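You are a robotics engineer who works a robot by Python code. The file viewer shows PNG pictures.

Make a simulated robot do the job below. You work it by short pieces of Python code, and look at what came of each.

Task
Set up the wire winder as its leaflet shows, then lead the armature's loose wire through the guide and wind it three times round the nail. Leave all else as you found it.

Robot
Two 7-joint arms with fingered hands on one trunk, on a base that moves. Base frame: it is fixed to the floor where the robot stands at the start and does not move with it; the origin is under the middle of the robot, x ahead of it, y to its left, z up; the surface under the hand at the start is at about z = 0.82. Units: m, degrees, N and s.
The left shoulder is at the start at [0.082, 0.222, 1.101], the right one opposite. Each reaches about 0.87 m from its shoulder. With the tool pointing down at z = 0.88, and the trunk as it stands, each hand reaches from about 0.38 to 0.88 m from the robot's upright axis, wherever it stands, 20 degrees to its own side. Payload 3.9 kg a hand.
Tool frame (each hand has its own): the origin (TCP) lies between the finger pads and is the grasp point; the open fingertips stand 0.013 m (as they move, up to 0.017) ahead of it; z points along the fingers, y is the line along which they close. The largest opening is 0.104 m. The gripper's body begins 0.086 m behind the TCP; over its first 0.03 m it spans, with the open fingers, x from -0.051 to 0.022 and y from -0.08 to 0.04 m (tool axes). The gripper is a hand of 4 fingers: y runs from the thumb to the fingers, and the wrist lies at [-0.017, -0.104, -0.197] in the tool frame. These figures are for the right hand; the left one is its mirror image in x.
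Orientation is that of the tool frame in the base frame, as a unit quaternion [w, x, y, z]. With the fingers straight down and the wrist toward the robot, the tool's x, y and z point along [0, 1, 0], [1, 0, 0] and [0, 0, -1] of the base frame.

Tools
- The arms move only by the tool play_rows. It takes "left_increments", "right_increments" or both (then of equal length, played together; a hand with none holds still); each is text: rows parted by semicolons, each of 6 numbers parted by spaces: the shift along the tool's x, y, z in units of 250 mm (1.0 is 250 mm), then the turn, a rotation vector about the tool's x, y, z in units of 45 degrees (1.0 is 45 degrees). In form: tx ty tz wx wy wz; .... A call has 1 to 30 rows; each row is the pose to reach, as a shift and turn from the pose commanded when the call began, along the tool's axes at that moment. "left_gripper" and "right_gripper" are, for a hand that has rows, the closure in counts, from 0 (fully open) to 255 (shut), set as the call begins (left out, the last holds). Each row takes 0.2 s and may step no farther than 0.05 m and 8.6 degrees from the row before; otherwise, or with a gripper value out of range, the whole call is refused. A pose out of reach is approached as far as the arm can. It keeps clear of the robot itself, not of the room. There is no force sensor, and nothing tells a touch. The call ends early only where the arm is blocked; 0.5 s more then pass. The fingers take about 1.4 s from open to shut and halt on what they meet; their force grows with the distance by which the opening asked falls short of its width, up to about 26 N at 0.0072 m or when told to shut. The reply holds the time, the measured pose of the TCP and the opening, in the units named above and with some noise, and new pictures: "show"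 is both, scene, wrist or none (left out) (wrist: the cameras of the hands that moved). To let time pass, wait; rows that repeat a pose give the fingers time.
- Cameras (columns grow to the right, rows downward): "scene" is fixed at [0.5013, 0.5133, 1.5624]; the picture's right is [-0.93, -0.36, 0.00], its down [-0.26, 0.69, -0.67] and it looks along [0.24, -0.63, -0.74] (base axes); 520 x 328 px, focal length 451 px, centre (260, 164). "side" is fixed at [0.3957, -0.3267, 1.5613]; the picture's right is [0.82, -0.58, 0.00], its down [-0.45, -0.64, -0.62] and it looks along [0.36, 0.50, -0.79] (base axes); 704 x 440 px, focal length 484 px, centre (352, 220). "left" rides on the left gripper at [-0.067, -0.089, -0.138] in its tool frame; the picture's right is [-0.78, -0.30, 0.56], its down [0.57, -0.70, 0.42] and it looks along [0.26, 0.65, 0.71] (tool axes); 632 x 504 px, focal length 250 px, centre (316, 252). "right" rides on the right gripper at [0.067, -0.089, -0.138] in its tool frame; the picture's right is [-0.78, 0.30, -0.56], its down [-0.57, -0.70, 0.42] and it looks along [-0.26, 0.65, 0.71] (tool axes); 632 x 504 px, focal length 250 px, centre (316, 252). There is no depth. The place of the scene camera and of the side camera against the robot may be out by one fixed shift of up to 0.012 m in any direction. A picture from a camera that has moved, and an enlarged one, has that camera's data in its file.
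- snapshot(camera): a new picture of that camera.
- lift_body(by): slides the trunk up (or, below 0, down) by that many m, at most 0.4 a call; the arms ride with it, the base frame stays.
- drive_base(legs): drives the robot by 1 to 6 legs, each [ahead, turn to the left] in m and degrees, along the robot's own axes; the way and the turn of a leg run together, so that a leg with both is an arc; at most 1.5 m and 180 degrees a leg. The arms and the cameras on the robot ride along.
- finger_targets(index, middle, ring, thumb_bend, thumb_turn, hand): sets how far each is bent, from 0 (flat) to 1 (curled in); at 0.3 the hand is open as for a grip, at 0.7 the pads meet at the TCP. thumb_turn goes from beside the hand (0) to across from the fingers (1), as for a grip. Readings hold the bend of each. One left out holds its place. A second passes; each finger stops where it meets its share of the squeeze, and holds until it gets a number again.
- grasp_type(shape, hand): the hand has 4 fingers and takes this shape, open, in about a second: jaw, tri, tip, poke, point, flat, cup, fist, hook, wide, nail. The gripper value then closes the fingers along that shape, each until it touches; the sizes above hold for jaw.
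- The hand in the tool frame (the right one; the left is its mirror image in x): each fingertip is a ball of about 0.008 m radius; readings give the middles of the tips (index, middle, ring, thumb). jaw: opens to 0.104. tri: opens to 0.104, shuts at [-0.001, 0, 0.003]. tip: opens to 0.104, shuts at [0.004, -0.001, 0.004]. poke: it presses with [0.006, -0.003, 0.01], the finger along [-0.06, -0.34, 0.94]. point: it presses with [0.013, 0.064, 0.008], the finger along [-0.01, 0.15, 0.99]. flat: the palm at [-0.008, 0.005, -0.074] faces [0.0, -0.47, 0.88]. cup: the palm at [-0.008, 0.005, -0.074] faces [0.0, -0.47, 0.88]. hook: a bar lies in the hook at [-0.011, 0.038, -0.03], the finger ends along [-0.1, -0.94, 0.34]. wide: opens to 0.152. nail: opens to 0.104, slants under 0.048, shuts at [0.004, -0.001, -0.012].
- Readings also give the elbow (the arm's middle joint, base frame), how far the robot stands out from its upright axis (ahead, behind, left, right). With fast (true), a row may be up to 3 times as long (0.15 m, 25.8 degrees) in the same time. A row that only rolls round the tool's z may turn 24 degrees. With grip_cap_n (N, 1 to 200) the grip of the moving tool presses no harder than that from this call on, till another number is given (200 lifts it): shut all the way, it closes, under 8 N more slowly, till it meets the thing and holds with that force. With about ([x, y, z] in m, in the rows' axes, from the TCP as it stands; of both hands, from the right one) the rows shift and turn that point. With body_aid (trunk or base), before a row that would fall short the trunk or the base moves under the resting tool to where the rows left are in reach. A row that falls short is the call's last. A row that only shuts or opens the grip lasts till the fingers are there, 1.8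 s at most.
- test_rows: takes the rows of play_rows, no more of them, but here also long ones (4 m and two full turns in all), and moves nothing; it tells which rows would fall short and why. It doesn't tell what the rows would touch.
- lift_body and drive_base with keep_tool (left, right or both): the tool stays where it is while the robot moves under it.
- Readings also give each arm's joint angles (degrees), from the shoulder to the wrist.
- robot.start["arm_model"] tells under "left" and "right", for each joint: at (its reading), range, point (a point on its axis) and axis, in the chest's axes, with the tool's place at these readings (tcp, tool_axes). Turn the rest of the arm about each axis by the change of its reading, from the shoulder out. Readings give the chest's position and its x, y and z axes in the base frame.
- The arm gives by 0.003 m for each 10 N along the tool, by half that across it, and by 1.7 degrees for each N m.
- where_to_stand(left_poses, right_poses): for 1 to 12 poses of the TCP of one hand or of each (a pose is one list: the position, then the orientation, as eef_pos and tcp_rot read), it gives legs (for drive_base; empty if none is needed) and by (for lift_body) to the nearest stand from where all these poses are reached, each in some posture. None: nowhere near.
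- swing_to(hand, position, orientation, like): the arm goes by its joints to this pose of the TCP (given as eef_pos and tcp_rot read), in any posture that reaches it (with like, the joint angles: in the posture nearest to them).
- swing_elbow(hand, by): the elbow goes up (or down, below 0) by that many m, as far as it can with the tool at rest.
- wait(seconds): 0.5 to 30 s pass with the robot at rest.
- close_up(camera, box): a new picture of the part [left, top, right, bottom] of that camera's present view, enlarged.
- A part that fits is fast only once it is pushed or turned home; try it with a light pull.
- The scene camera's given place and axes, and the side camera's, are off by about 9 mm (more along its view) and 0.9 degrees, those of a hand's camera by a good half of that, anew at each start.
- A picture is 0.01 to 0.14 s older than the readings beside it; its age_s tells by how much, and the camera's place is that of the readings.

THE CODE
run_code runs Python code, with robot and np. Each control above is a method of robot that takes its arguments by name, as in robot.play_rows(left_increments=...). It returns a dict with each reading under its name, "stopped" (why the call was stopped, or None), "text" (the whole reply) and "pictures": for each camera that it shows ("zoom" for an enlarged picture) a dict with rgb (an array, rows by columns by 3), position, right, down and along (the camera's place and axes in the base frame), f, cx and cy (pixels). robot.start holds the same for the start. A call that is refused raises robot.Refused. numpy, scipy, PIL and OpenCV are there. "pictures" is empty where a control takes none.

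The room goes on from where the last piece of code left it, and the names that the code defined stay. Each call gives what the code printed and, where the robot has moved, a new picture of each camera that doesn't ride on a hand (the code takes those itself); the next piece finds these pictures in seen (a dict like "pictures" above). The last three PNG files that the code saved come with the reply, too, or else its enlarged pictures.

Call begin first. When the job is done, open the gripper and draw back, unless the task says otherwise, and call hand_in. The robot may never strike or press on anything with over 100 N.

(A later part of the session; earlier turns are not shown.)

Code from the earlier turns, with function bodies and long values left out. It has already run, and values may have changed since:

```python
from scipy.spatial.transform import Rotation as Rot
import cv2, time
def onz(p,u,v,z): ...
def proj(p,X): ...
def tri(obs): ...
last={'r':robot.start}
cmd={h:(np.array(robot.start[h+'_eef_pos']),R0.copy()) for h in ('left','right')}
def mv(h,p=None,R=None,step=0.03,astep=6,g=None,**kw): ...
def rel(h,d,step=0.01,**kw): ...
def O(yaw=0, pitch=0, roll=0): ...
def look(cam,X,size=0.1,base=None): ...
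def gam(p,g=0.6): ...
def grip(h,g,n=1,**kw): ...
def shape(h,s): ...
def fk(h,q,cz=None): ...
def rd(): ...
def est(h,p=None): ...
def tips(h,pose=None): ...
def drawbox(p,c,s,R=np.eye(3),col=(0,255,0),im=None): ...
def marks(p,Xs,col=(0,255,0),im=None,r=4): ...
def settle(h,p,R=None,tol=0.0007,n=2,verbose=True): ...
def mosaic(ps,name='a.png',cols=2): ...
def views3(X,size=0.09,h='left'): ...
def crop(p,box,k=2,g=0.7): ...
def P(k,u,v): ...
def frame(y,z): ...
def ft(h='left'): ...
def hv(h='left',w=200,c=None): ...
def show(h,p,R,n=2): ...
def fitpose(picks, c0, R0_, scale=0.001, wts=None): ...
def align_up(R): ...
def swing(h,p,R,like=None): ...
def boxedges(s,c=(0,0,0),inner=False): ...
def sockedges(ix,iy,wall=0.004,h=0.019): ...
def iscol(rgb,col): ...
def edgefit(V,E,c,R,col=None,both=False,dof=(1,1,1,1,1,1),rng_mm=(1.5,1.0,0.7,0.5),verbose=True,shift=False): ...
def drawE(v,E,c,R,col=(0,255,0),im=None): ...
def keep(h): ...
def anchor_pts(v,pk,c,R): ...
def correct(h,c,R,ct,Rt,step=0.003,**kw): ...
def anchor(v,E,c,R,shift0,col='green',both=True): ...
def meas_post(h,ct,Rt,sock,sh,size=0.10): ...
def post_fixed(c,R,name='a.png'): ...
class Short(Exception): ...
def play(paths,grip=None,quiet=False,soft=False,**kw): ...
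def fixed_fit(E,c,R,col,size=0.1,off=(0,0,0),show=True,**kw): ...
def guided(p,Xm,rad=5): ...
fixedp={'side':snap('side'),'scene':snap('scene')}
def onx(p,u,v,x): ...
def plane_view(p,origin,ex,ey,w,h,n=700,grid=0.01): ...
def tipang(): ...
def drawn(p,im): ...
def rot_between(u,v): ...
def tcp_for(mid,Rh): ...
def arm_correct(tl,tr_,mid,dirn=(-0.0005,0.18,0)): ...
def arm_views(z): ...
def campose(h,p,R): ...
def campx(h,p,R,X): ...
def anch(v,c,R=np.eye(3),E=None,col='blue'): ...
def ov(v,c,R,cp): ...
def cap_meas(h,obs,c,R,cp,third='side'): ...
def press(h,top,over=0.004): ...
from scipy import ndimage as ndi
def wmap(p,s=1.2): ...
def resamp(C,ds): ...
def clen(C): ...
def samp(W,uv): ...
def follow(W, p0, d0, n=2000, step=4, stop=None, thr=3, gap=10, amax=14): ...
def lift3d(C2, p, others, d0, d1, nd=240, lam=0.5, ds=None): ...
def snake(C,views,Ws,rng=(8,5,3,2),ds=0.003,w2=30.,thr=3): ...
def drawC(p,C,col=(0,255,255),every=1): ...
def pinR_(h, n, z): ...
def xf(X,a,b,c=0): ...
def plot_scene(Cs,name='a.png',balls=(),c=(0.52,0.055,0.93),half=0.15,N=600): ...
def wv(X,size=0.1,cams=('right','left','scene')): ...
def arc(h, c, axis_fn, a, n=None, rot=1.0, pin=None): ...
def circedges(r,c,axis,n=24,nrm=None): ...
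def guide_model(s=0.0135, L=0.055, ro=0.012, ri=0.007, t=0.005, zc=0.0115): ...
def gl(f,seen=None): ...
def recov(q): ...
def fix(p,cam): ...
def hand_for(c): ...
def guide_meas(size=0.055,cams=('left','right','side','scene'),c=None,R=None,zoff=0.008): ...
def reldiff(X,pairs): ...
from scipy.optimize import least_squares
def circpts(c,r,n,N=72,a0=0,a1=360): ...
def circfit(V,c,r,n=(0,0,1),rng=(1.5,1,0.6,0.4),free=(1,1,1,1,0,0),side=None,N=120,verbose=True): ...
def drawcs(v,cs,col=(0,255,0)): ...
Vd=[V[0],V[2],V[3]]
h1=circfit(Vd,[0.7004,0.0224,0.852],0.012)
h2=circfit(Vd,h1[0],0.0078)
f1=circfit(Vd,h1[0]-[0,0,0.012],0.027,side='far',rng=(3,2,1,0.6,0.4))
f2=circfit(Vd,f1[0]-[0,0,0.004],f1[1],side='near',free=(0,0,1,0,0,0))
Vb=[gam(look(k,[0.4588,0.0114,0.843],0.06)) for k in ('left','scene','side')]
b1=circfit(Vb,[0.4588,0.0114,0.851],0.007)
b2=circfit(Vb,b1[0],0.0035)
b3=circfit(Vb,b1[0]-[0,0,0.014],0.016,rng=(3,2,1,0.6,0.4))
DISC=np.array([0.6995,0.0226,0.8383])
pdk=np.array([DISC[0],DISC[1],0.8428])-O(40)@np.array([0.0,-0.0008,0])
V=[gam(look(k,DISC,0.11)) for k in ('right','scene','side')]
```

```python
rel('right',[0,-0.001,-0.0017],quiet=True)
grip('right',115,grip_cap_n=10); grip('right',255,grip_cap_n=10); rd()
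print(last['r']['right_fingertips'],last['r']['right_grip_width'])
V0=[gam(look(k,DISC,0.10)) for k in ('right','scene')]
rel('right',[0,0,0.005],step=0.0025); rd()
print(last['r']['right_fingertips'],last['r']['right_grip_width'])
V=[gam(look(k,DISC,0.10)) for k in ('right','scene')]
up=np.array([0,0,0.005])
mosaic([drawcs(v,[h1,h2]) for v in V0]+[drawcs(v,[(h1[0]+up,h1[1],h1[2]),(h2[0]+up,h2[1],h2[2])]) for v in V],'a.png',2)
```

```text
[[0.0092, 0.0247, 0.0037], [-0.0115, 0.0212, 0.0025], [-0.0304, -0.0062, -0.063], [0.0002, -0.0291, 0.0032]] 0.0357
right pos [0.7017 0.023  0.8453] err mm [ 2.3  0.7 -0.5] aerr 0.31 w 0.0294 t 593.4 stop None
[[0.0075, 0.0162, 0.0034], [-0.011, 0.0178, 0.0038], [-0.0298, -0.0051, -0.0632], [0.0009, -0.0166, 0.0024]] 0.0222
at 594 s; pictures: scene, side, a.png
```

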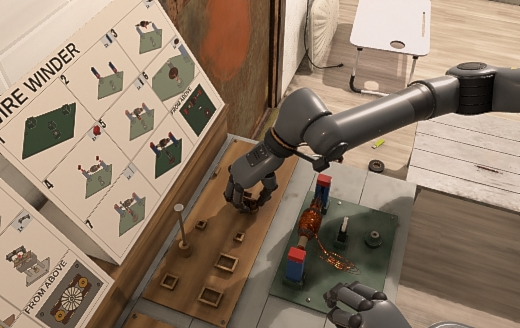

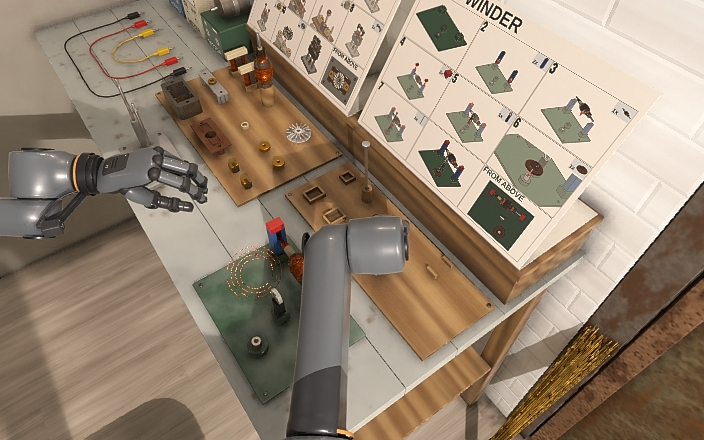

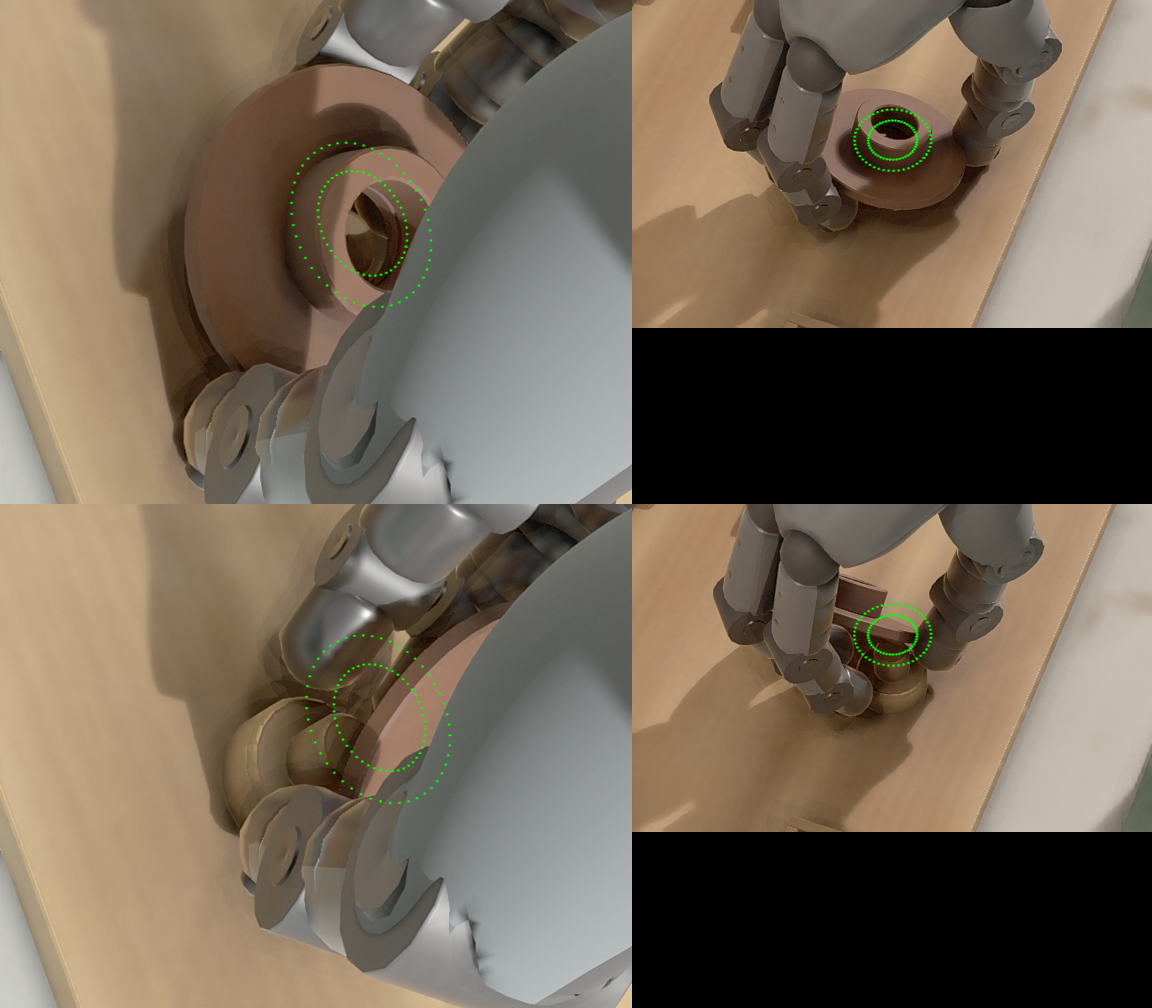

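```python
mv('left',[0.56,0.22,1.0],O(-30,45))
mv('left',[0.66,0.20,0.97],O(-60,45))
X=DISC+[0.005,-0.005,0.012]
V=[gam(look(k,X,0.10),0.5) for k in ('left','scene','right')]
mosaic(V,'a.png',3); print(last['r']['right_fingertips'],last['r']['right_grip_width'],last['r']['left_joint angles'])
```

```text
left pos [0.5589 0.2205 0.9998] err mm [-1.1  0.5 -0.2] aerr 0.17 w 0.0213 t 595.1 stop None
left pos [0.6585 0.1996 0.9715] err mm [-1.5 -0.4  1.5] aerr 0.30 w 0.0213 t 596.6 stop None
[[0.0084, 0.0102, 0.0039], [-0.0111, 0.0113, 0.0037], [-0.0307, -0.0051, -0.0636], [0.0004, -0.0117, 0.0021]] 0.0089 [55.7, 77.0, -72.0, 85.6, 12.3, 40.4, 68.3]
at 597 s; pictures: scene, side, a.png
```

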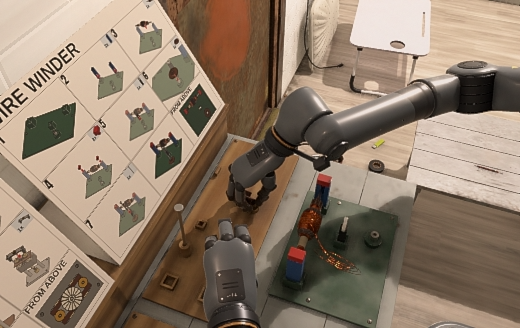

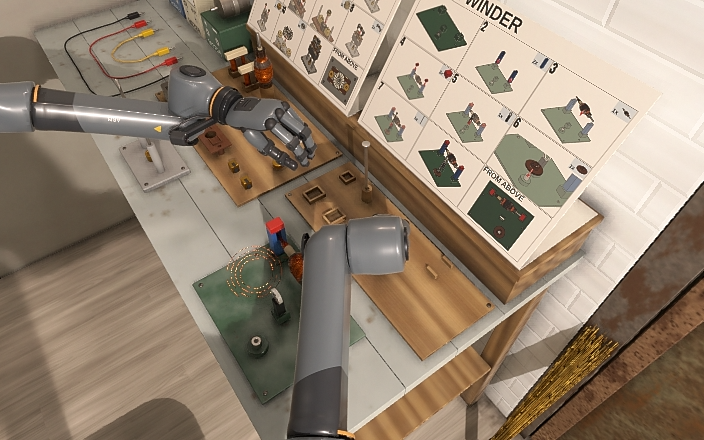

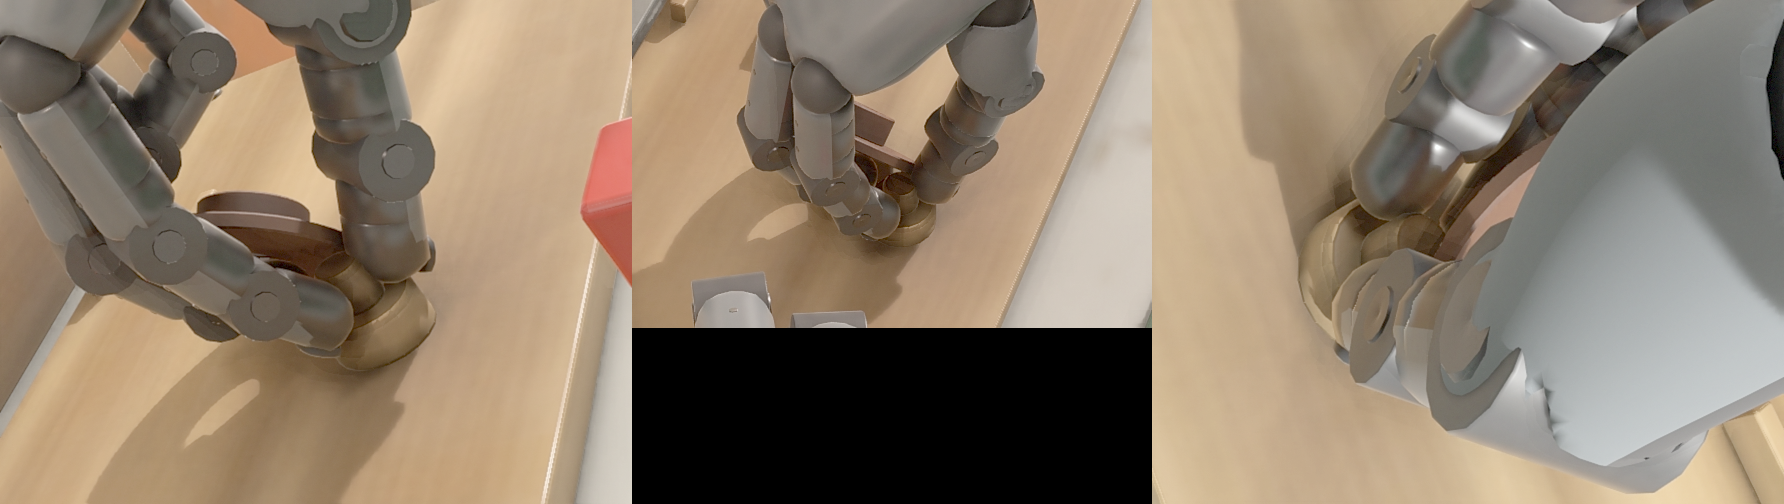

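```python
for g in (215,195,175,150,125,100,80): grip('right',g)
V0=[gam(look(k,X,0.12),0.5) for k in ('left','scene','right')]
mosaic(V0,'a.png',3); print(last['r']['right_fingertips'])
```

```text
[[0.0106, 0.0429, 0.0045], [-0.0111, 0.0425, 0.004], [-0.0301, -0.0064, -0.0545], [-0.001, -0.0437, 0.0032]]
at 602 s; pictures: scene, side, a.png
```

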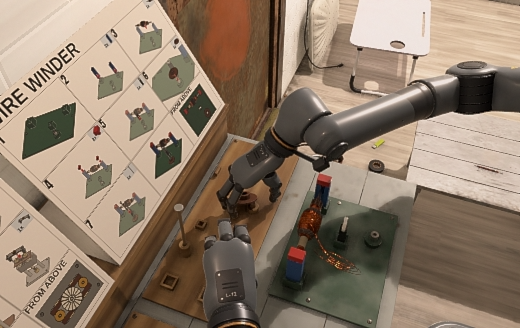

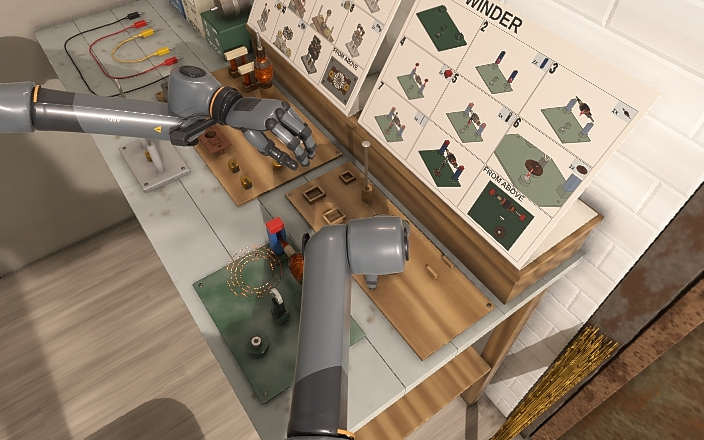

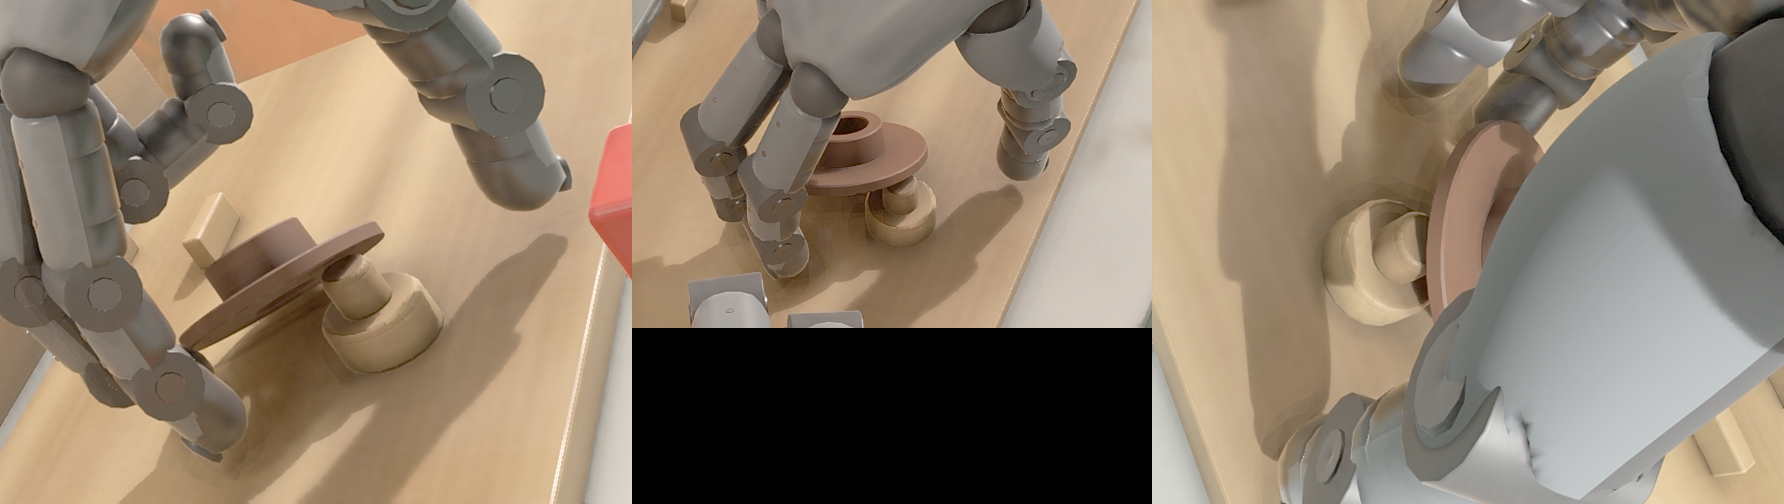

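```python
for g in (60,40): grip('right',g)
d=O(40)[:,1]
rel('right',d*0.008,step=0.002)
V0=[gam(look(k,X,0.12),0.5) for k in ('left','scene','right')]
rel('right',[0,0,0.06],step=0.01)
rel('right',[0,-0.01,0.03],step=0.01)
V=[gam(look(k,X+[0.01,-0.01,-0.008],0.10),0.6) for k in ('left','scene','right')]
mosaic(V0+V,'a.png',3)
```

```text
right pos [0.7045 0.0265 0.8468] err mm [-1. -1.  1.] aerr 0.26 w 0.0879 t 604.8 stop None
right pos [0.7044 0.0271 0.9061] err mm [-1.1 -0.4  0.3] aerr 0.12 w 0.0879 t 606.4 stop None
right pos [0.7057 0.0162 0.9353] err mm [ 0.2 -1.3 -0.5] aerr 0.23 w 0.0879 t 607.7 stop None
at 608 s; pictures: scene, side, a.png
```

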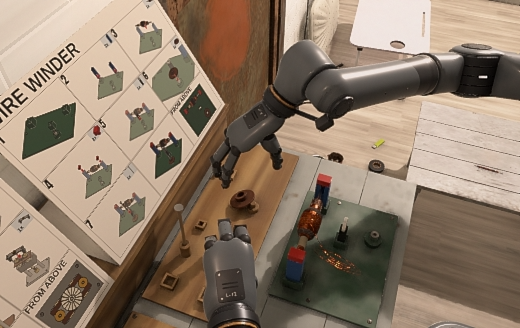

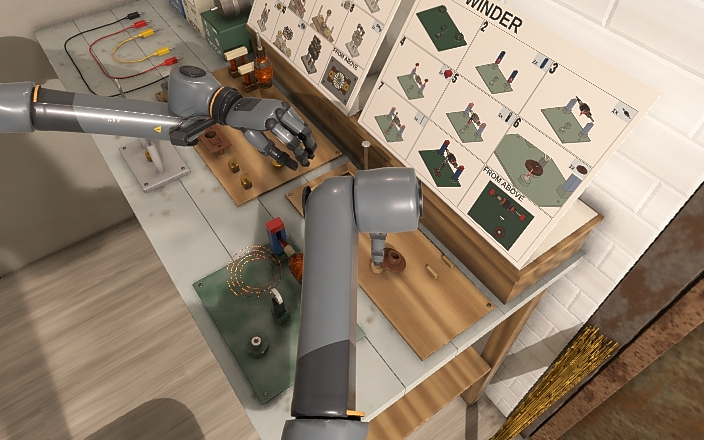

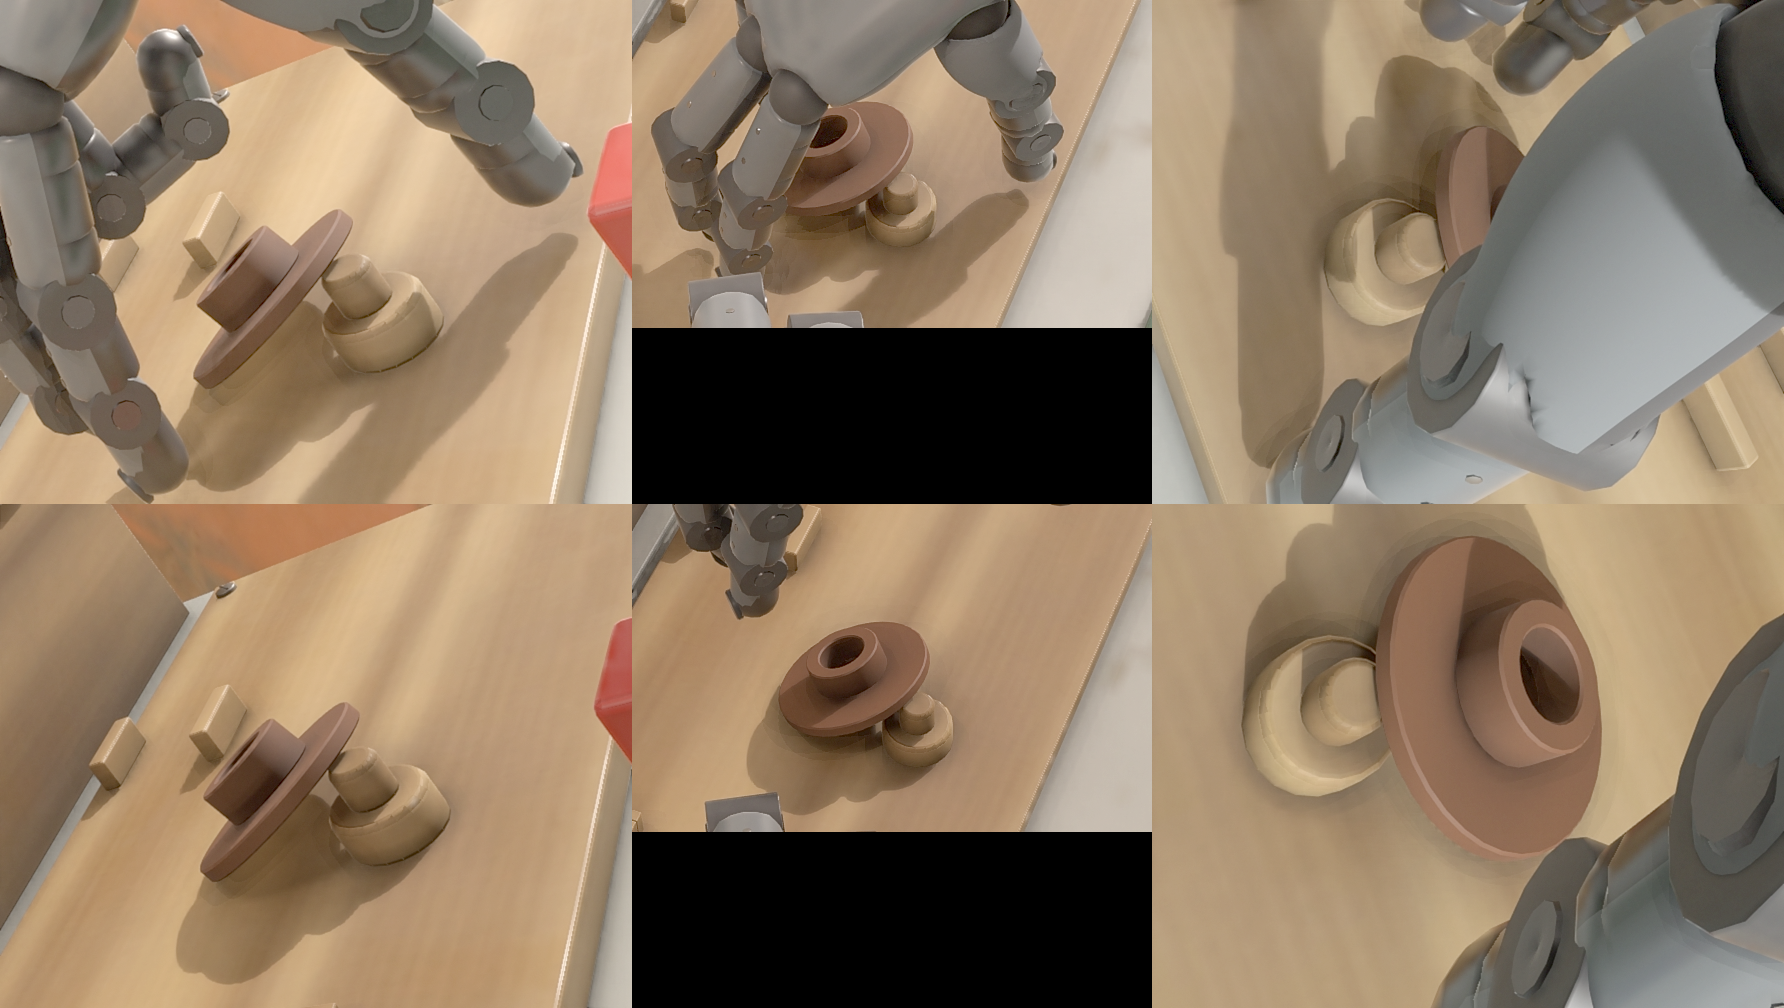

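```python
ct,res_=tri([P(3,238,758),P(4,841,656),P(5,1549,675)]); print(ct,res_)
Vd=V
n0=np.array([0.42,-0.25,0.87]); n0/=np.linalg.norm(n0)
h1=circfit(Vd[1:],ct,0.0127,n0,free=(1,1,1,0,1,1),rng=(2,1.5,1,0.6,0.4)); h2=circfit(Vd[1:],h1[0],0.008,h1[2],free=(1,1,1,0,1,1))
f1=circfit(Vd[1:],h1[0]-h1[2]*0.012,0.027,h1[2],free=(1,1,1,1,1,1),rng=(2,1.5,1,0.6,0.4))
mosaic([drawcs(v,[h1,h2,f1]) for v in Vd],'a.png',3)
s_=look('scene',[0.74,-0.02,0.83],0.2); mosaic([s_],'b.png',1)
```

```text
[0.7293 0.0141 0.8504] [0.0008, 0.0009, 0.0002]
circle [729.68  13.83 851.58] r 12.7 n [ 0.38  -0.086  0.921] pts [114, 80] med 0.13
circle [729.53  13.71 850.95] r 8.0 n [ 0.361 -0.063  0.93 ] pts [120, 101] med 0.21
circle [726.19  14.88 840.84] r 26.86 n [ 0.392 -0.049  0.919] pts [109, 99] med 0.19
at 608 s; pictures: a.png, b.png
```

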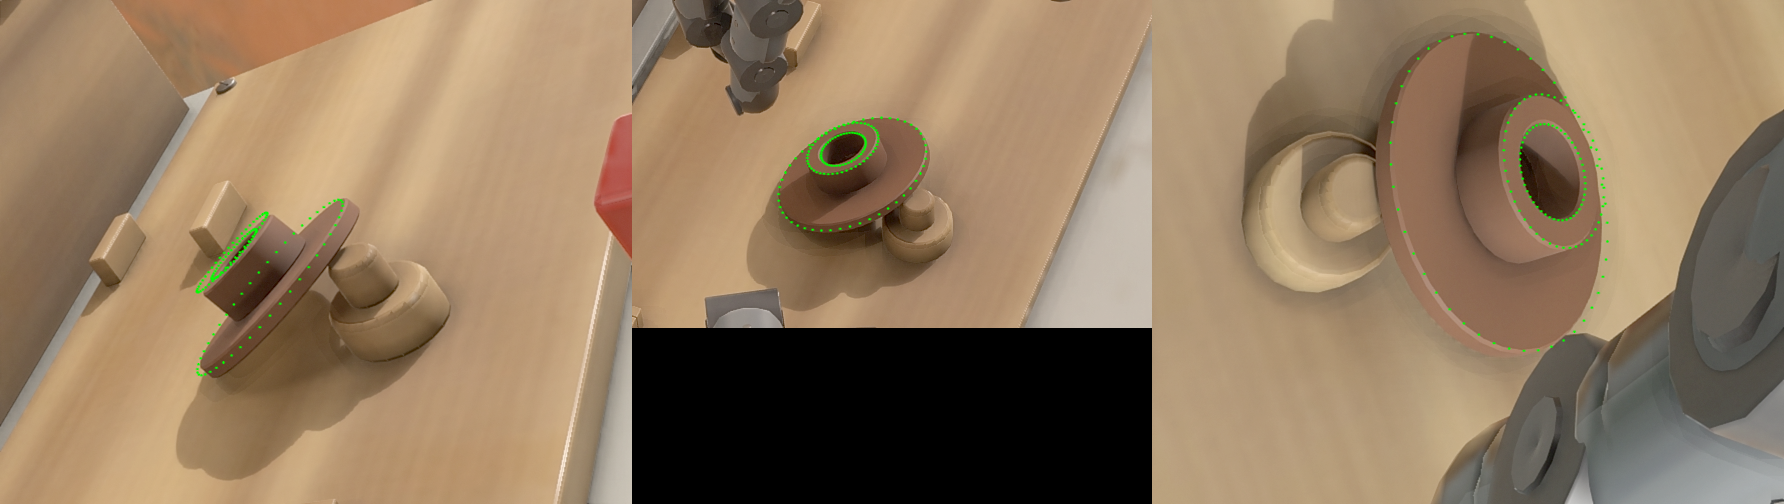

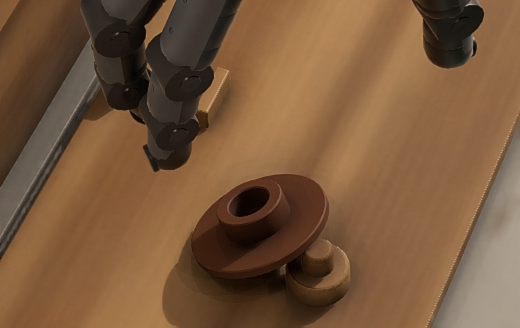

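```python
nd=np.array([0.385,-0.065,0.92]); nd/=np.linalg.norm(nd); hubtop=np.array([0.7290,0.0138,0.8512])
Tl=rot_between(np.array([0,0,1.]),nd)
for yw in (-10,10,25,40):
    R_=Tl@O(yw); print(yw,show('right',hubtop+nd*0.002,R_), np.round(hubtop+R_@np.array([-0.017,-0.104,-0.197]),3), np.round(hubtop+R_@np.array([-0.02,0.065,-0.06]),3))
```

```text
-10 [] [0.708 0.001 1.073] [ 0.808 -0.02   0.881]
10 [] [ 0.713 -0.035  1.069] [0.814 0.002 0.88 ]
25 [] [ 0.724 -0.059  1.062] [0.814 0.02  0.881]
40 [] [ 0.74  -0.08   1.054] [0.81  0.037 0.884]
at 608 s; pictures: none, as the robot has not moved
```

```python
shape('right','tip'); grip('right',140)
axis_t=np.cross([0,0,1.],nd); axis_t/=np.linalg.norm(axis_t); yw=np.degrees(np.arctan2(axis_t[1],axis_t[0]))-13; print(yw)
Rt=O(yw); pin=np.array([0.0043,0,0.0032])
pc=hubtop-nd*0.0012
p_=pc-Rt@pin; print(show('right',p_,Rt))
mv('right',p_+[0,0,0.03],Rt,step=0.02); settle('right',p_+[0,0,0.03])
mv('right',cmd['right'][0]-[0,0,0.03],None,step=0.005); settle('right',p_,n=1)
print(np.round(tips('right'),4))
V=[gam(look(k,hubtop,0.09),0.6) for k in ('left','scene','right')]
mosaic(V,'a.png',3)
```

```text
67.41705527646744
[([77, 17, -52, 40, 89, -63, -39], 38), ([86, 14, -114, 13, -15, 59, 110], 10)]
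right pos [0.7316 0.01   0.8842] err mm [-0.9 -2.2  0.9] aerr 0.24 w 0.0467 t 611.8 stop None
settled [0.7331 0.0121 0.885 ] err [ 0.5 -0.1  1.7] cmd off [ 0.2 -0.   0.7]
right pos [0.7338 0.0118 0.8531] err mm [ 1.1 -0.4 -0.9] aerr 0.10 w 0.0467 t 614.6 stop None
settled [0.7319 0.0131 0.8538] err [-0.6  0.9  0.5] cmd off [-0.6  0.4  0.2]
[[ 0.7346  0.0469  0.8501]
 [ 0.742   0.0067  0.8988]
 [ 0.7581 -0.0033  0.9086]
 [ 0.7203 -0.0157  0.8515]]
at 615 s; pictures: scene, side, a.png
```

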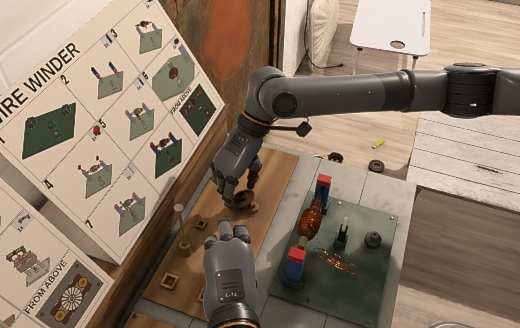

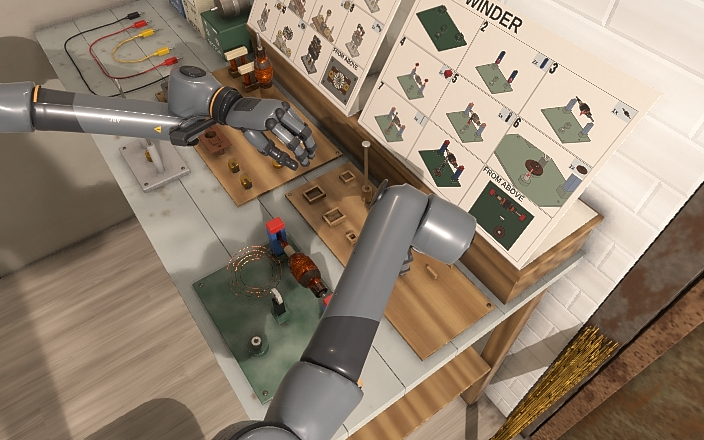

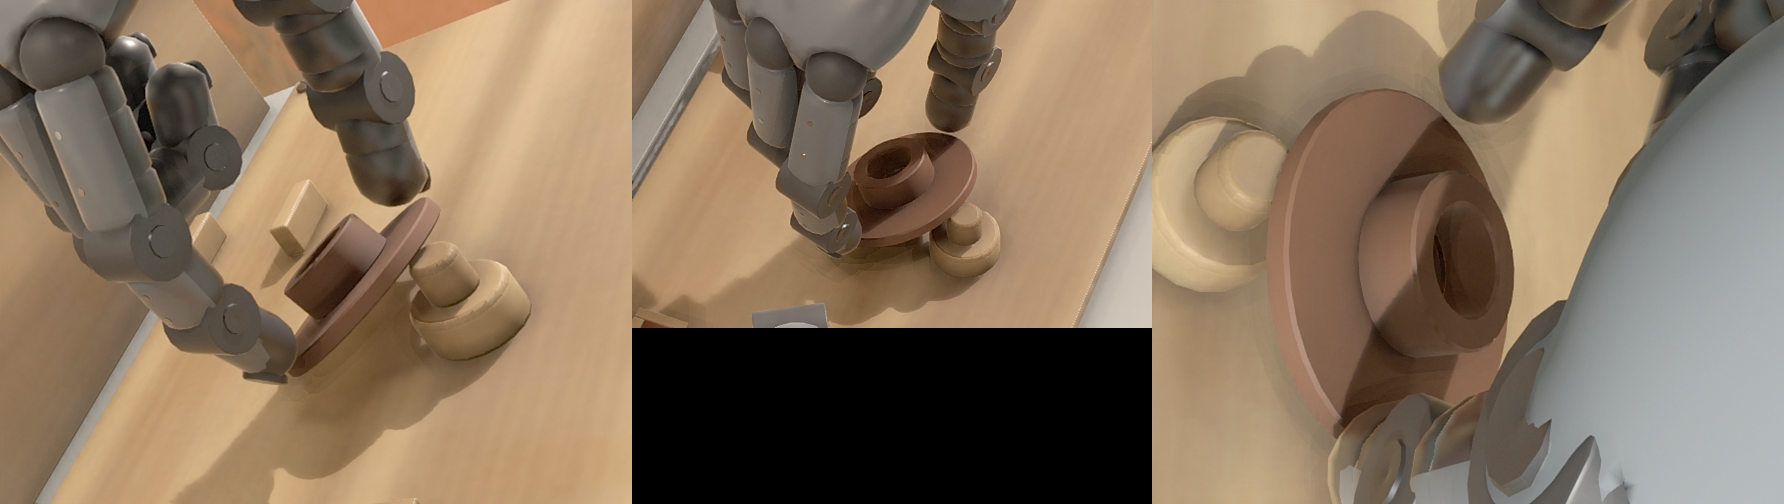

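```python
rel('right',[0.0005,-0.001,-0.0012],quiet=True)
grip('right',165,grip_cap_n=4); grip('right',180,grip_cap_n=4); rd()
V0=[gam(look(k,hubtop,0.09),0.6) for k in ('left','scene','right')]
grip('right',255,grip_cap_n=4); rd()
print(last['r']['right_fingertips'],last['r']['right_grip_width'])
V=[gam(look(k,hubtop,0.09),0.6) for k in ('left','scene','right')]
print(rd()['right_fingertips'] if rd() else last['r']['right_fingertips'])
mosaic(V0+V,'a.png',3)
```

```text
[[0.0092, 0.0228, 0.0039], [-0.0103, -0.0033, -0.0536], [-0.0303, -0.0058, -0.0597], [0.0003, -0.0261, 0.0028]] 0.0336
[[0.0092, 0.0228, 0.0039], [-0.0103, -0.0033, -0.0536], [-0.0303, -0.0058, -0.0597], [0.0003, -0.0261, 0.0028]]
at 620 s; pictures: scene, side, a.png
```

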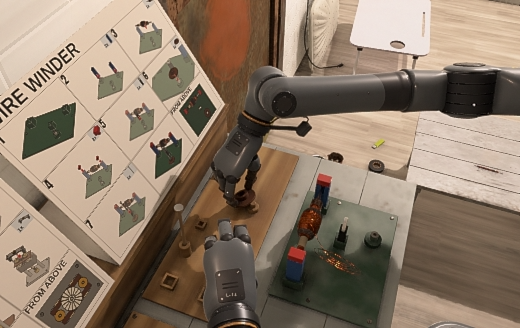

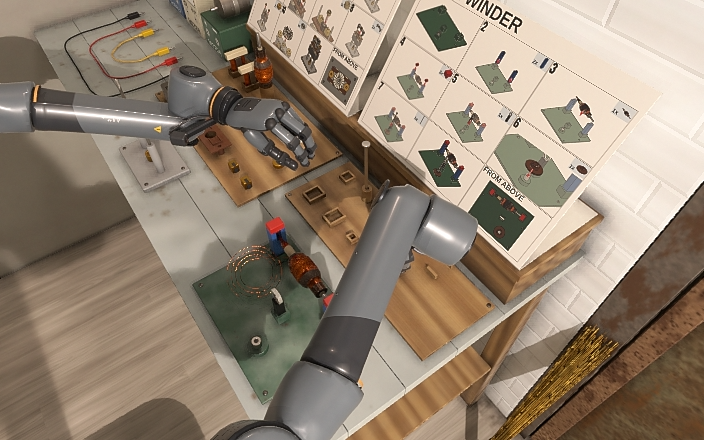

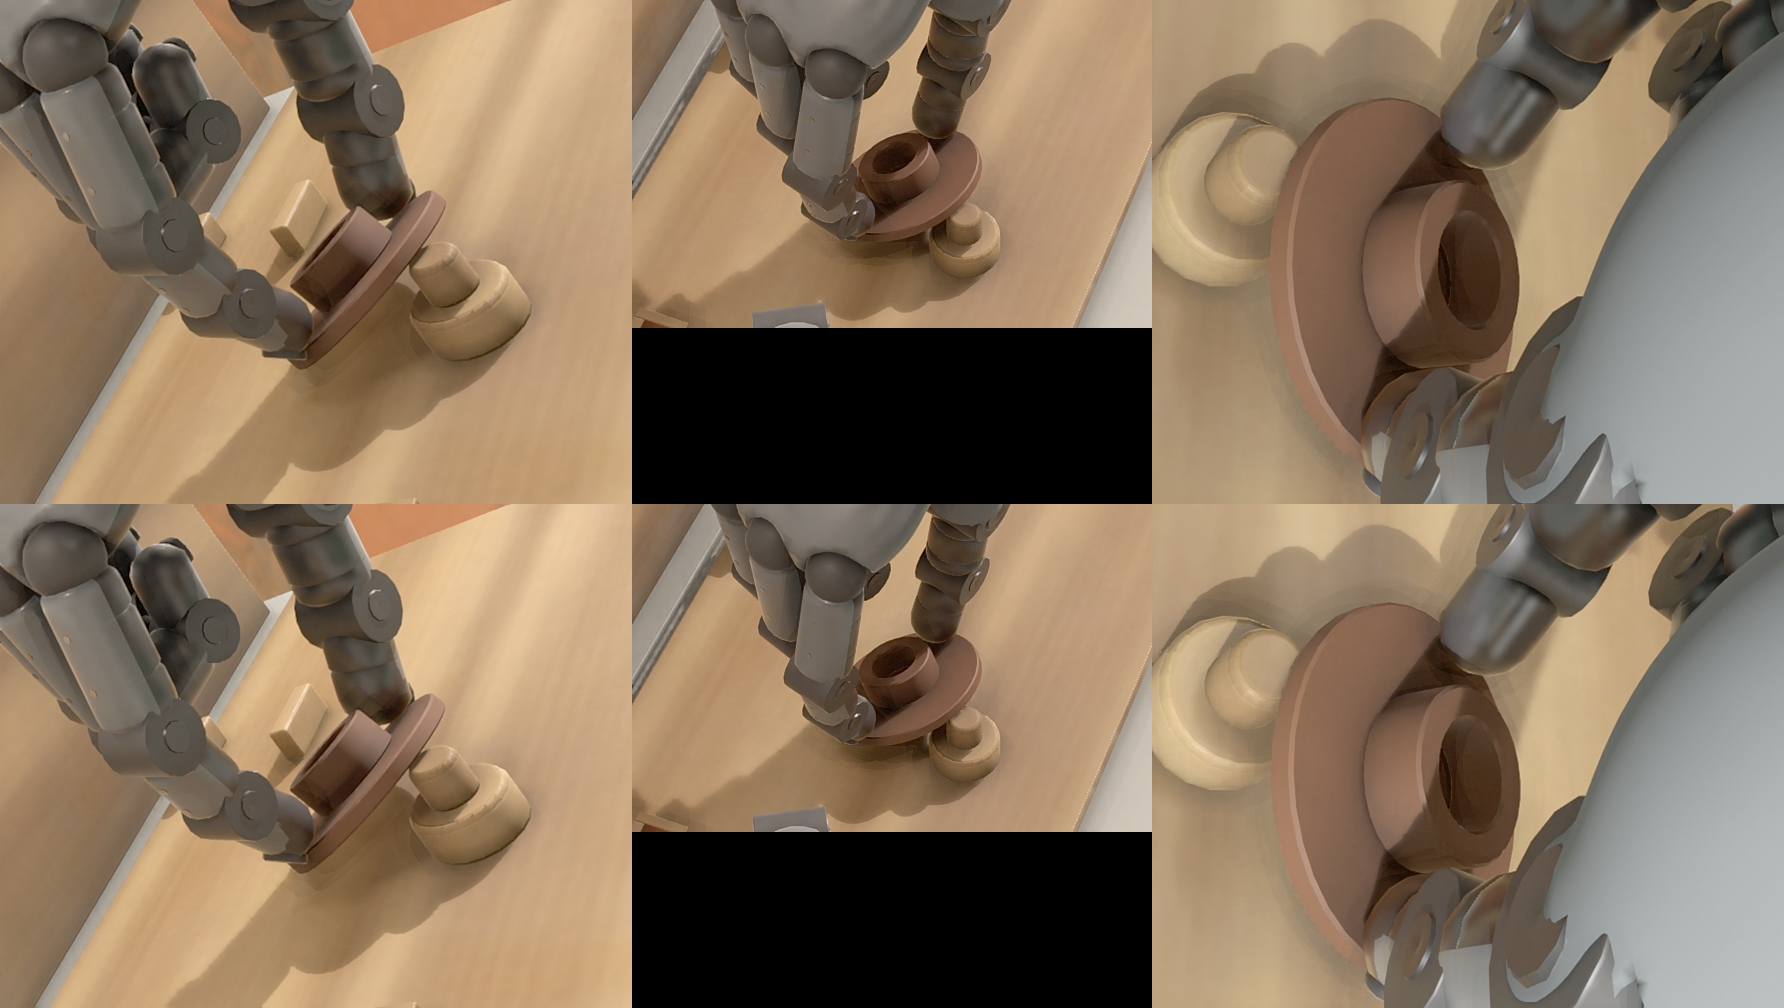

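```python
dh=np.array([nd[0],nd[1],0]); dh/=np.linalg.norm(dh)
rel('right',dh*0.012+[0,0,-0.0015],step=0.002); rd(); print(last['r']['right_fingertips'])
V0=[gam(look(k,hubtop+dh*0.008,0.09),0.6) for k in ('left','scene','right')]
mosaic(V0,'a.png',3)
```

```text
right pos [0.7425 0.007  0.8502] err mm [-1.7 -2.7 -0.6] aerr 0.15 w 0.0323 t 621.6 stop None
[[0.0092, 0.0228, 0.0039], [-0.0112, -0.0027, -0.0518], [-0.0303, -0.0058, -0.0597], [0.0003, -0.0245, 0.0028]]
at 622 s; pictures: scene, side, a.png
```

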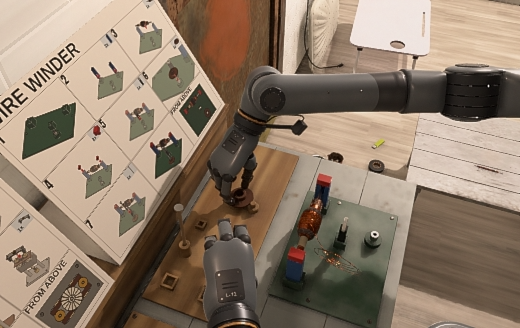

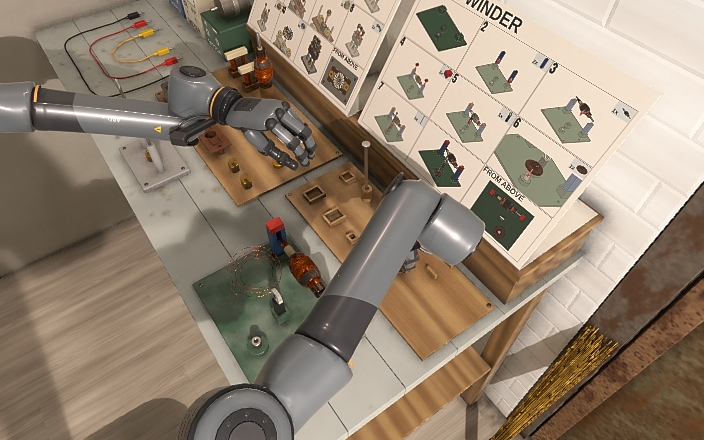

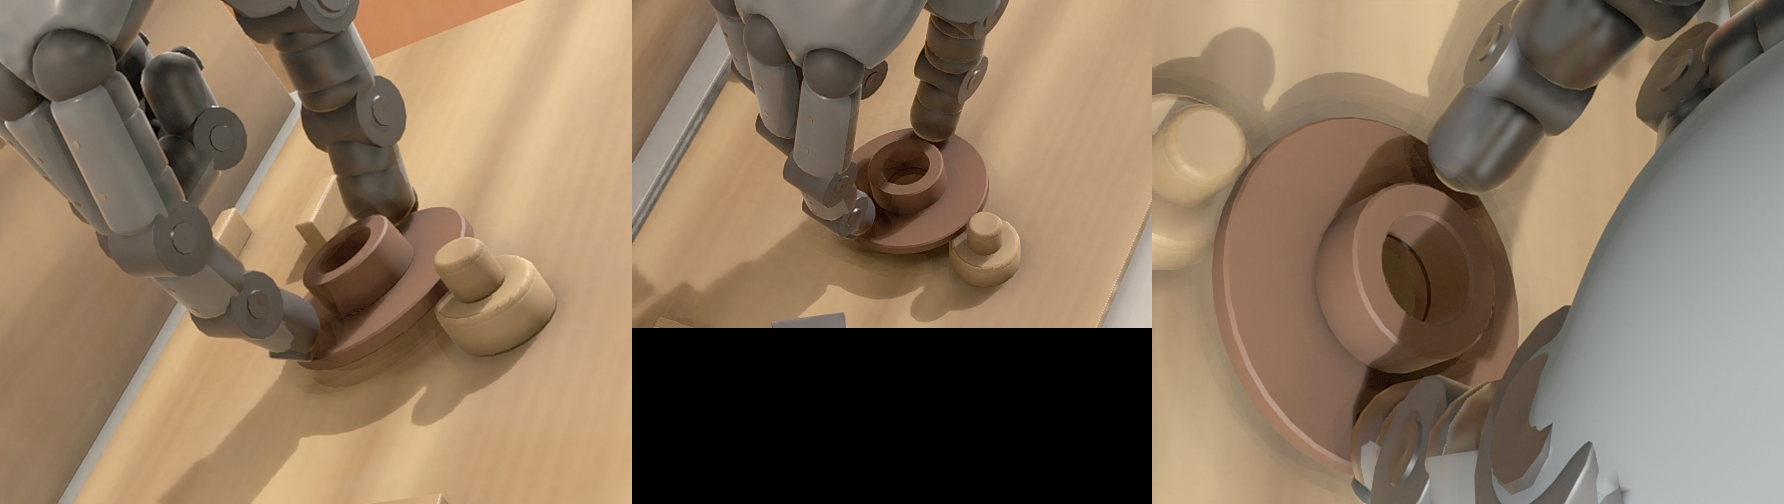

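```python
rel('right',dh*0.005,step=0.002,quiet=True)
rel('right',[0,0,-0.006],step=0.0015); rd(); print(last['r']['right_fingertips'])
X=np.array([0.742,0.011,0.835])
V0=[gam(look(k,X,0.09),0.6) for k in ('left','scene','right')]
grip('right',165); grip('right',150)
rel('right',[0,0,0.03],step=0.006); mv('right',[0.735,0.008,0.92],O(45))
V=[gam(look(k,X,0.09),0.6) for k in ('left','scene','right')]
mosaic(V0+V,'a.png',3)
```

```text
NOTE ['right hand out of reach, approached as far as the arm can: row 1 (row 1: the arm is stretched; short by 0.004 m and 0.0 degrees)']
right pos [0.7424 0.007  0.8501] err mm [-6.7 -1.8 -0.7] aerr 0.15 w 0.0323 t 622.3 stop None
[80.9, 10.4, -44.8, 25.6, 85.4, -65.1, -46.8]
Traceback (most recent call last):
  File "code162", line 1, in <module>
    rel('right',dh*0.005,step=0.002,quiet=True)
    ~~~^^^^^^^^^^^^^^^^^^^^^^^^^^^^^^^^^^^^^^^^
  File "code4", line 50, in rel
    def rel(h,d,step=0.01,**kw): return mv(h,cmd[h][0]+np.array(d,float),None,step,**kw)
                                        ~~^^^^^^^^^^^^^^^^^^^^^^^^^^^^^^^^^^^^^^^^^^^^^^
  File "code4", line 49, in mv
    return play({h:path(h,[(p,R)],step,astep)},grip=None if g is None else {h:g},**kw)
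  File "code56", line 19, in play
    raise Short(str(r['stopped']))
Short: None
at 622 s; pictures: scene, side
```

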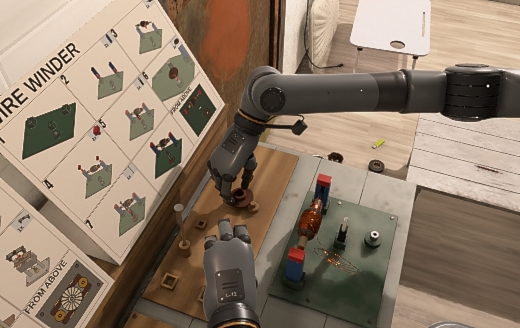

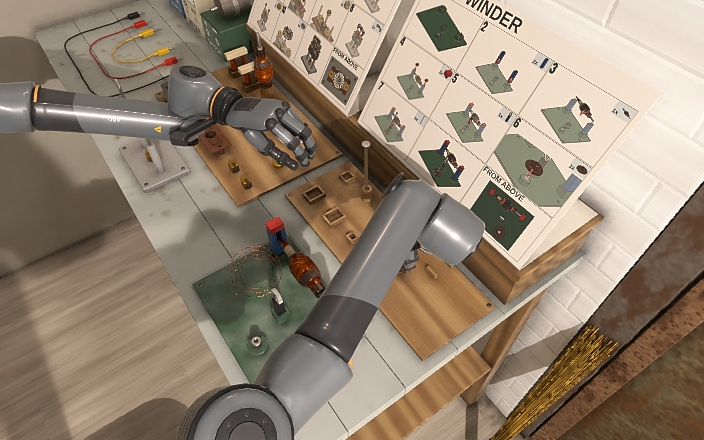

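```python
sp=fixedp['scene']; print([np.round(onz(sp,u,v,0.835),3) for u,v in ((231,180),(236,170),(218,176))]); sp=fixedp['side']; print([np.round(onz(sp,u,v,0.835),3) for u,v in ((428,266),(437,276))])
rel('right',[0.0,-0.012,0],step=0.002)
rel('right',[-0.02,-0.022,0],step=0.003)
X=np.array([0.717,-0.024,0.838])
V0=[gam(look(k,X,0.11),0.6) for k in ('left','scene','right')]
mosaic(V0,'a.png',3); print(last['r']['right_fingertips'])
```

```text
[array([ 0.769, -0.027,  0.835]), array([ 0.77 , -0.057,  0.835]), array([ 0.799, -0.027,  0.835])]
[array([ 0.771, -0.03 ,  0.835]), array([ 0.771, -0.054,  0.835])]
right pos [ 0.742  -0.0038  0.852 ] err mm [-0.4  1.2  1.9] aerr 0.11 w 0.0227 t 624.1 stop None
right pos [ 0.7219 -0.025   0.8521] err mm [-0.5  2.   2. ] aerr 0.00 w 0.0099 t 626.7 stop None
[[0.0082, 0.0091, 0.0028], [-0.0115, -0.0028, -0.0533], [-0.0298, -0.0055, -0.061], [-0.0002, -0.0112, 0.0025]]
at 627 s; pictures: scene, side, a.png
```

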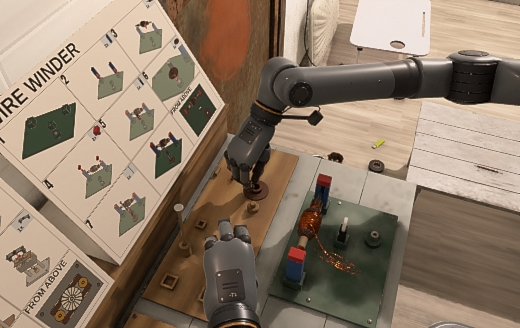

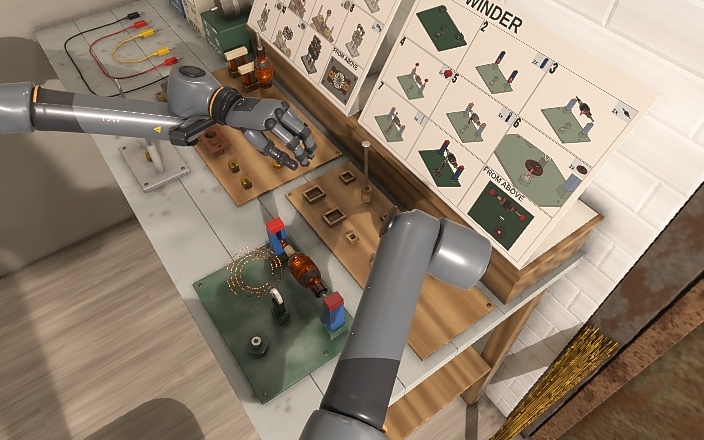

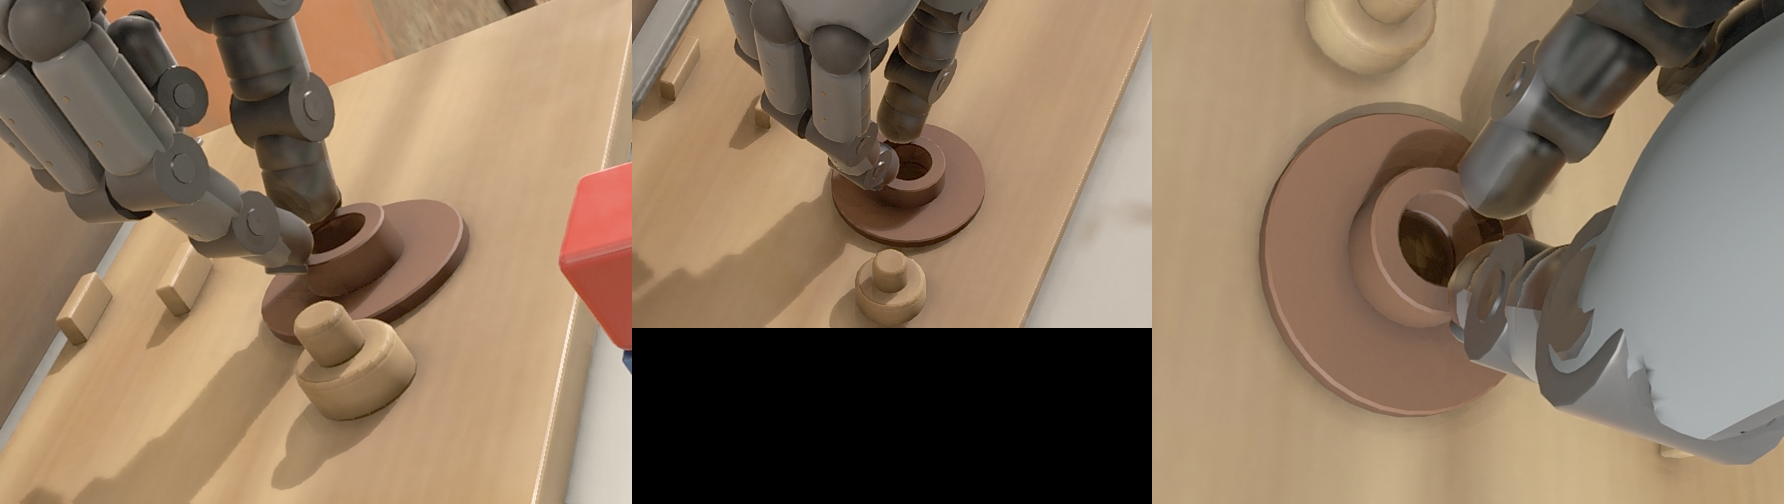

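```python
grip('right',190); grip('right',160)
rel('right',[0,0,0.02],step=0.006); mv('right',[0.712,-0.024,0.915],O(40))
shape('right','tri'); grip('right',150)
X=np.array([0.712,-0.024,0.838])
V=[gam(look(k,X,0.08),0.6) for k in ('left','scene','right')]
mosaic(V,'a.png',3)
```

```text
right pos [ 0.7217 -0.024   0.8727] err mm [-0.7  3.   2.6] aerr 0.00 w 0.0377 t 629.5 stop None
right pos [ 0.7121 -0.0215  0.9153] err mm [0.1 2.5 0.3] aerr 0.17 w 0.0377 t 630.9 stop None
at 634 s; pictures: scene, side, a.png
```

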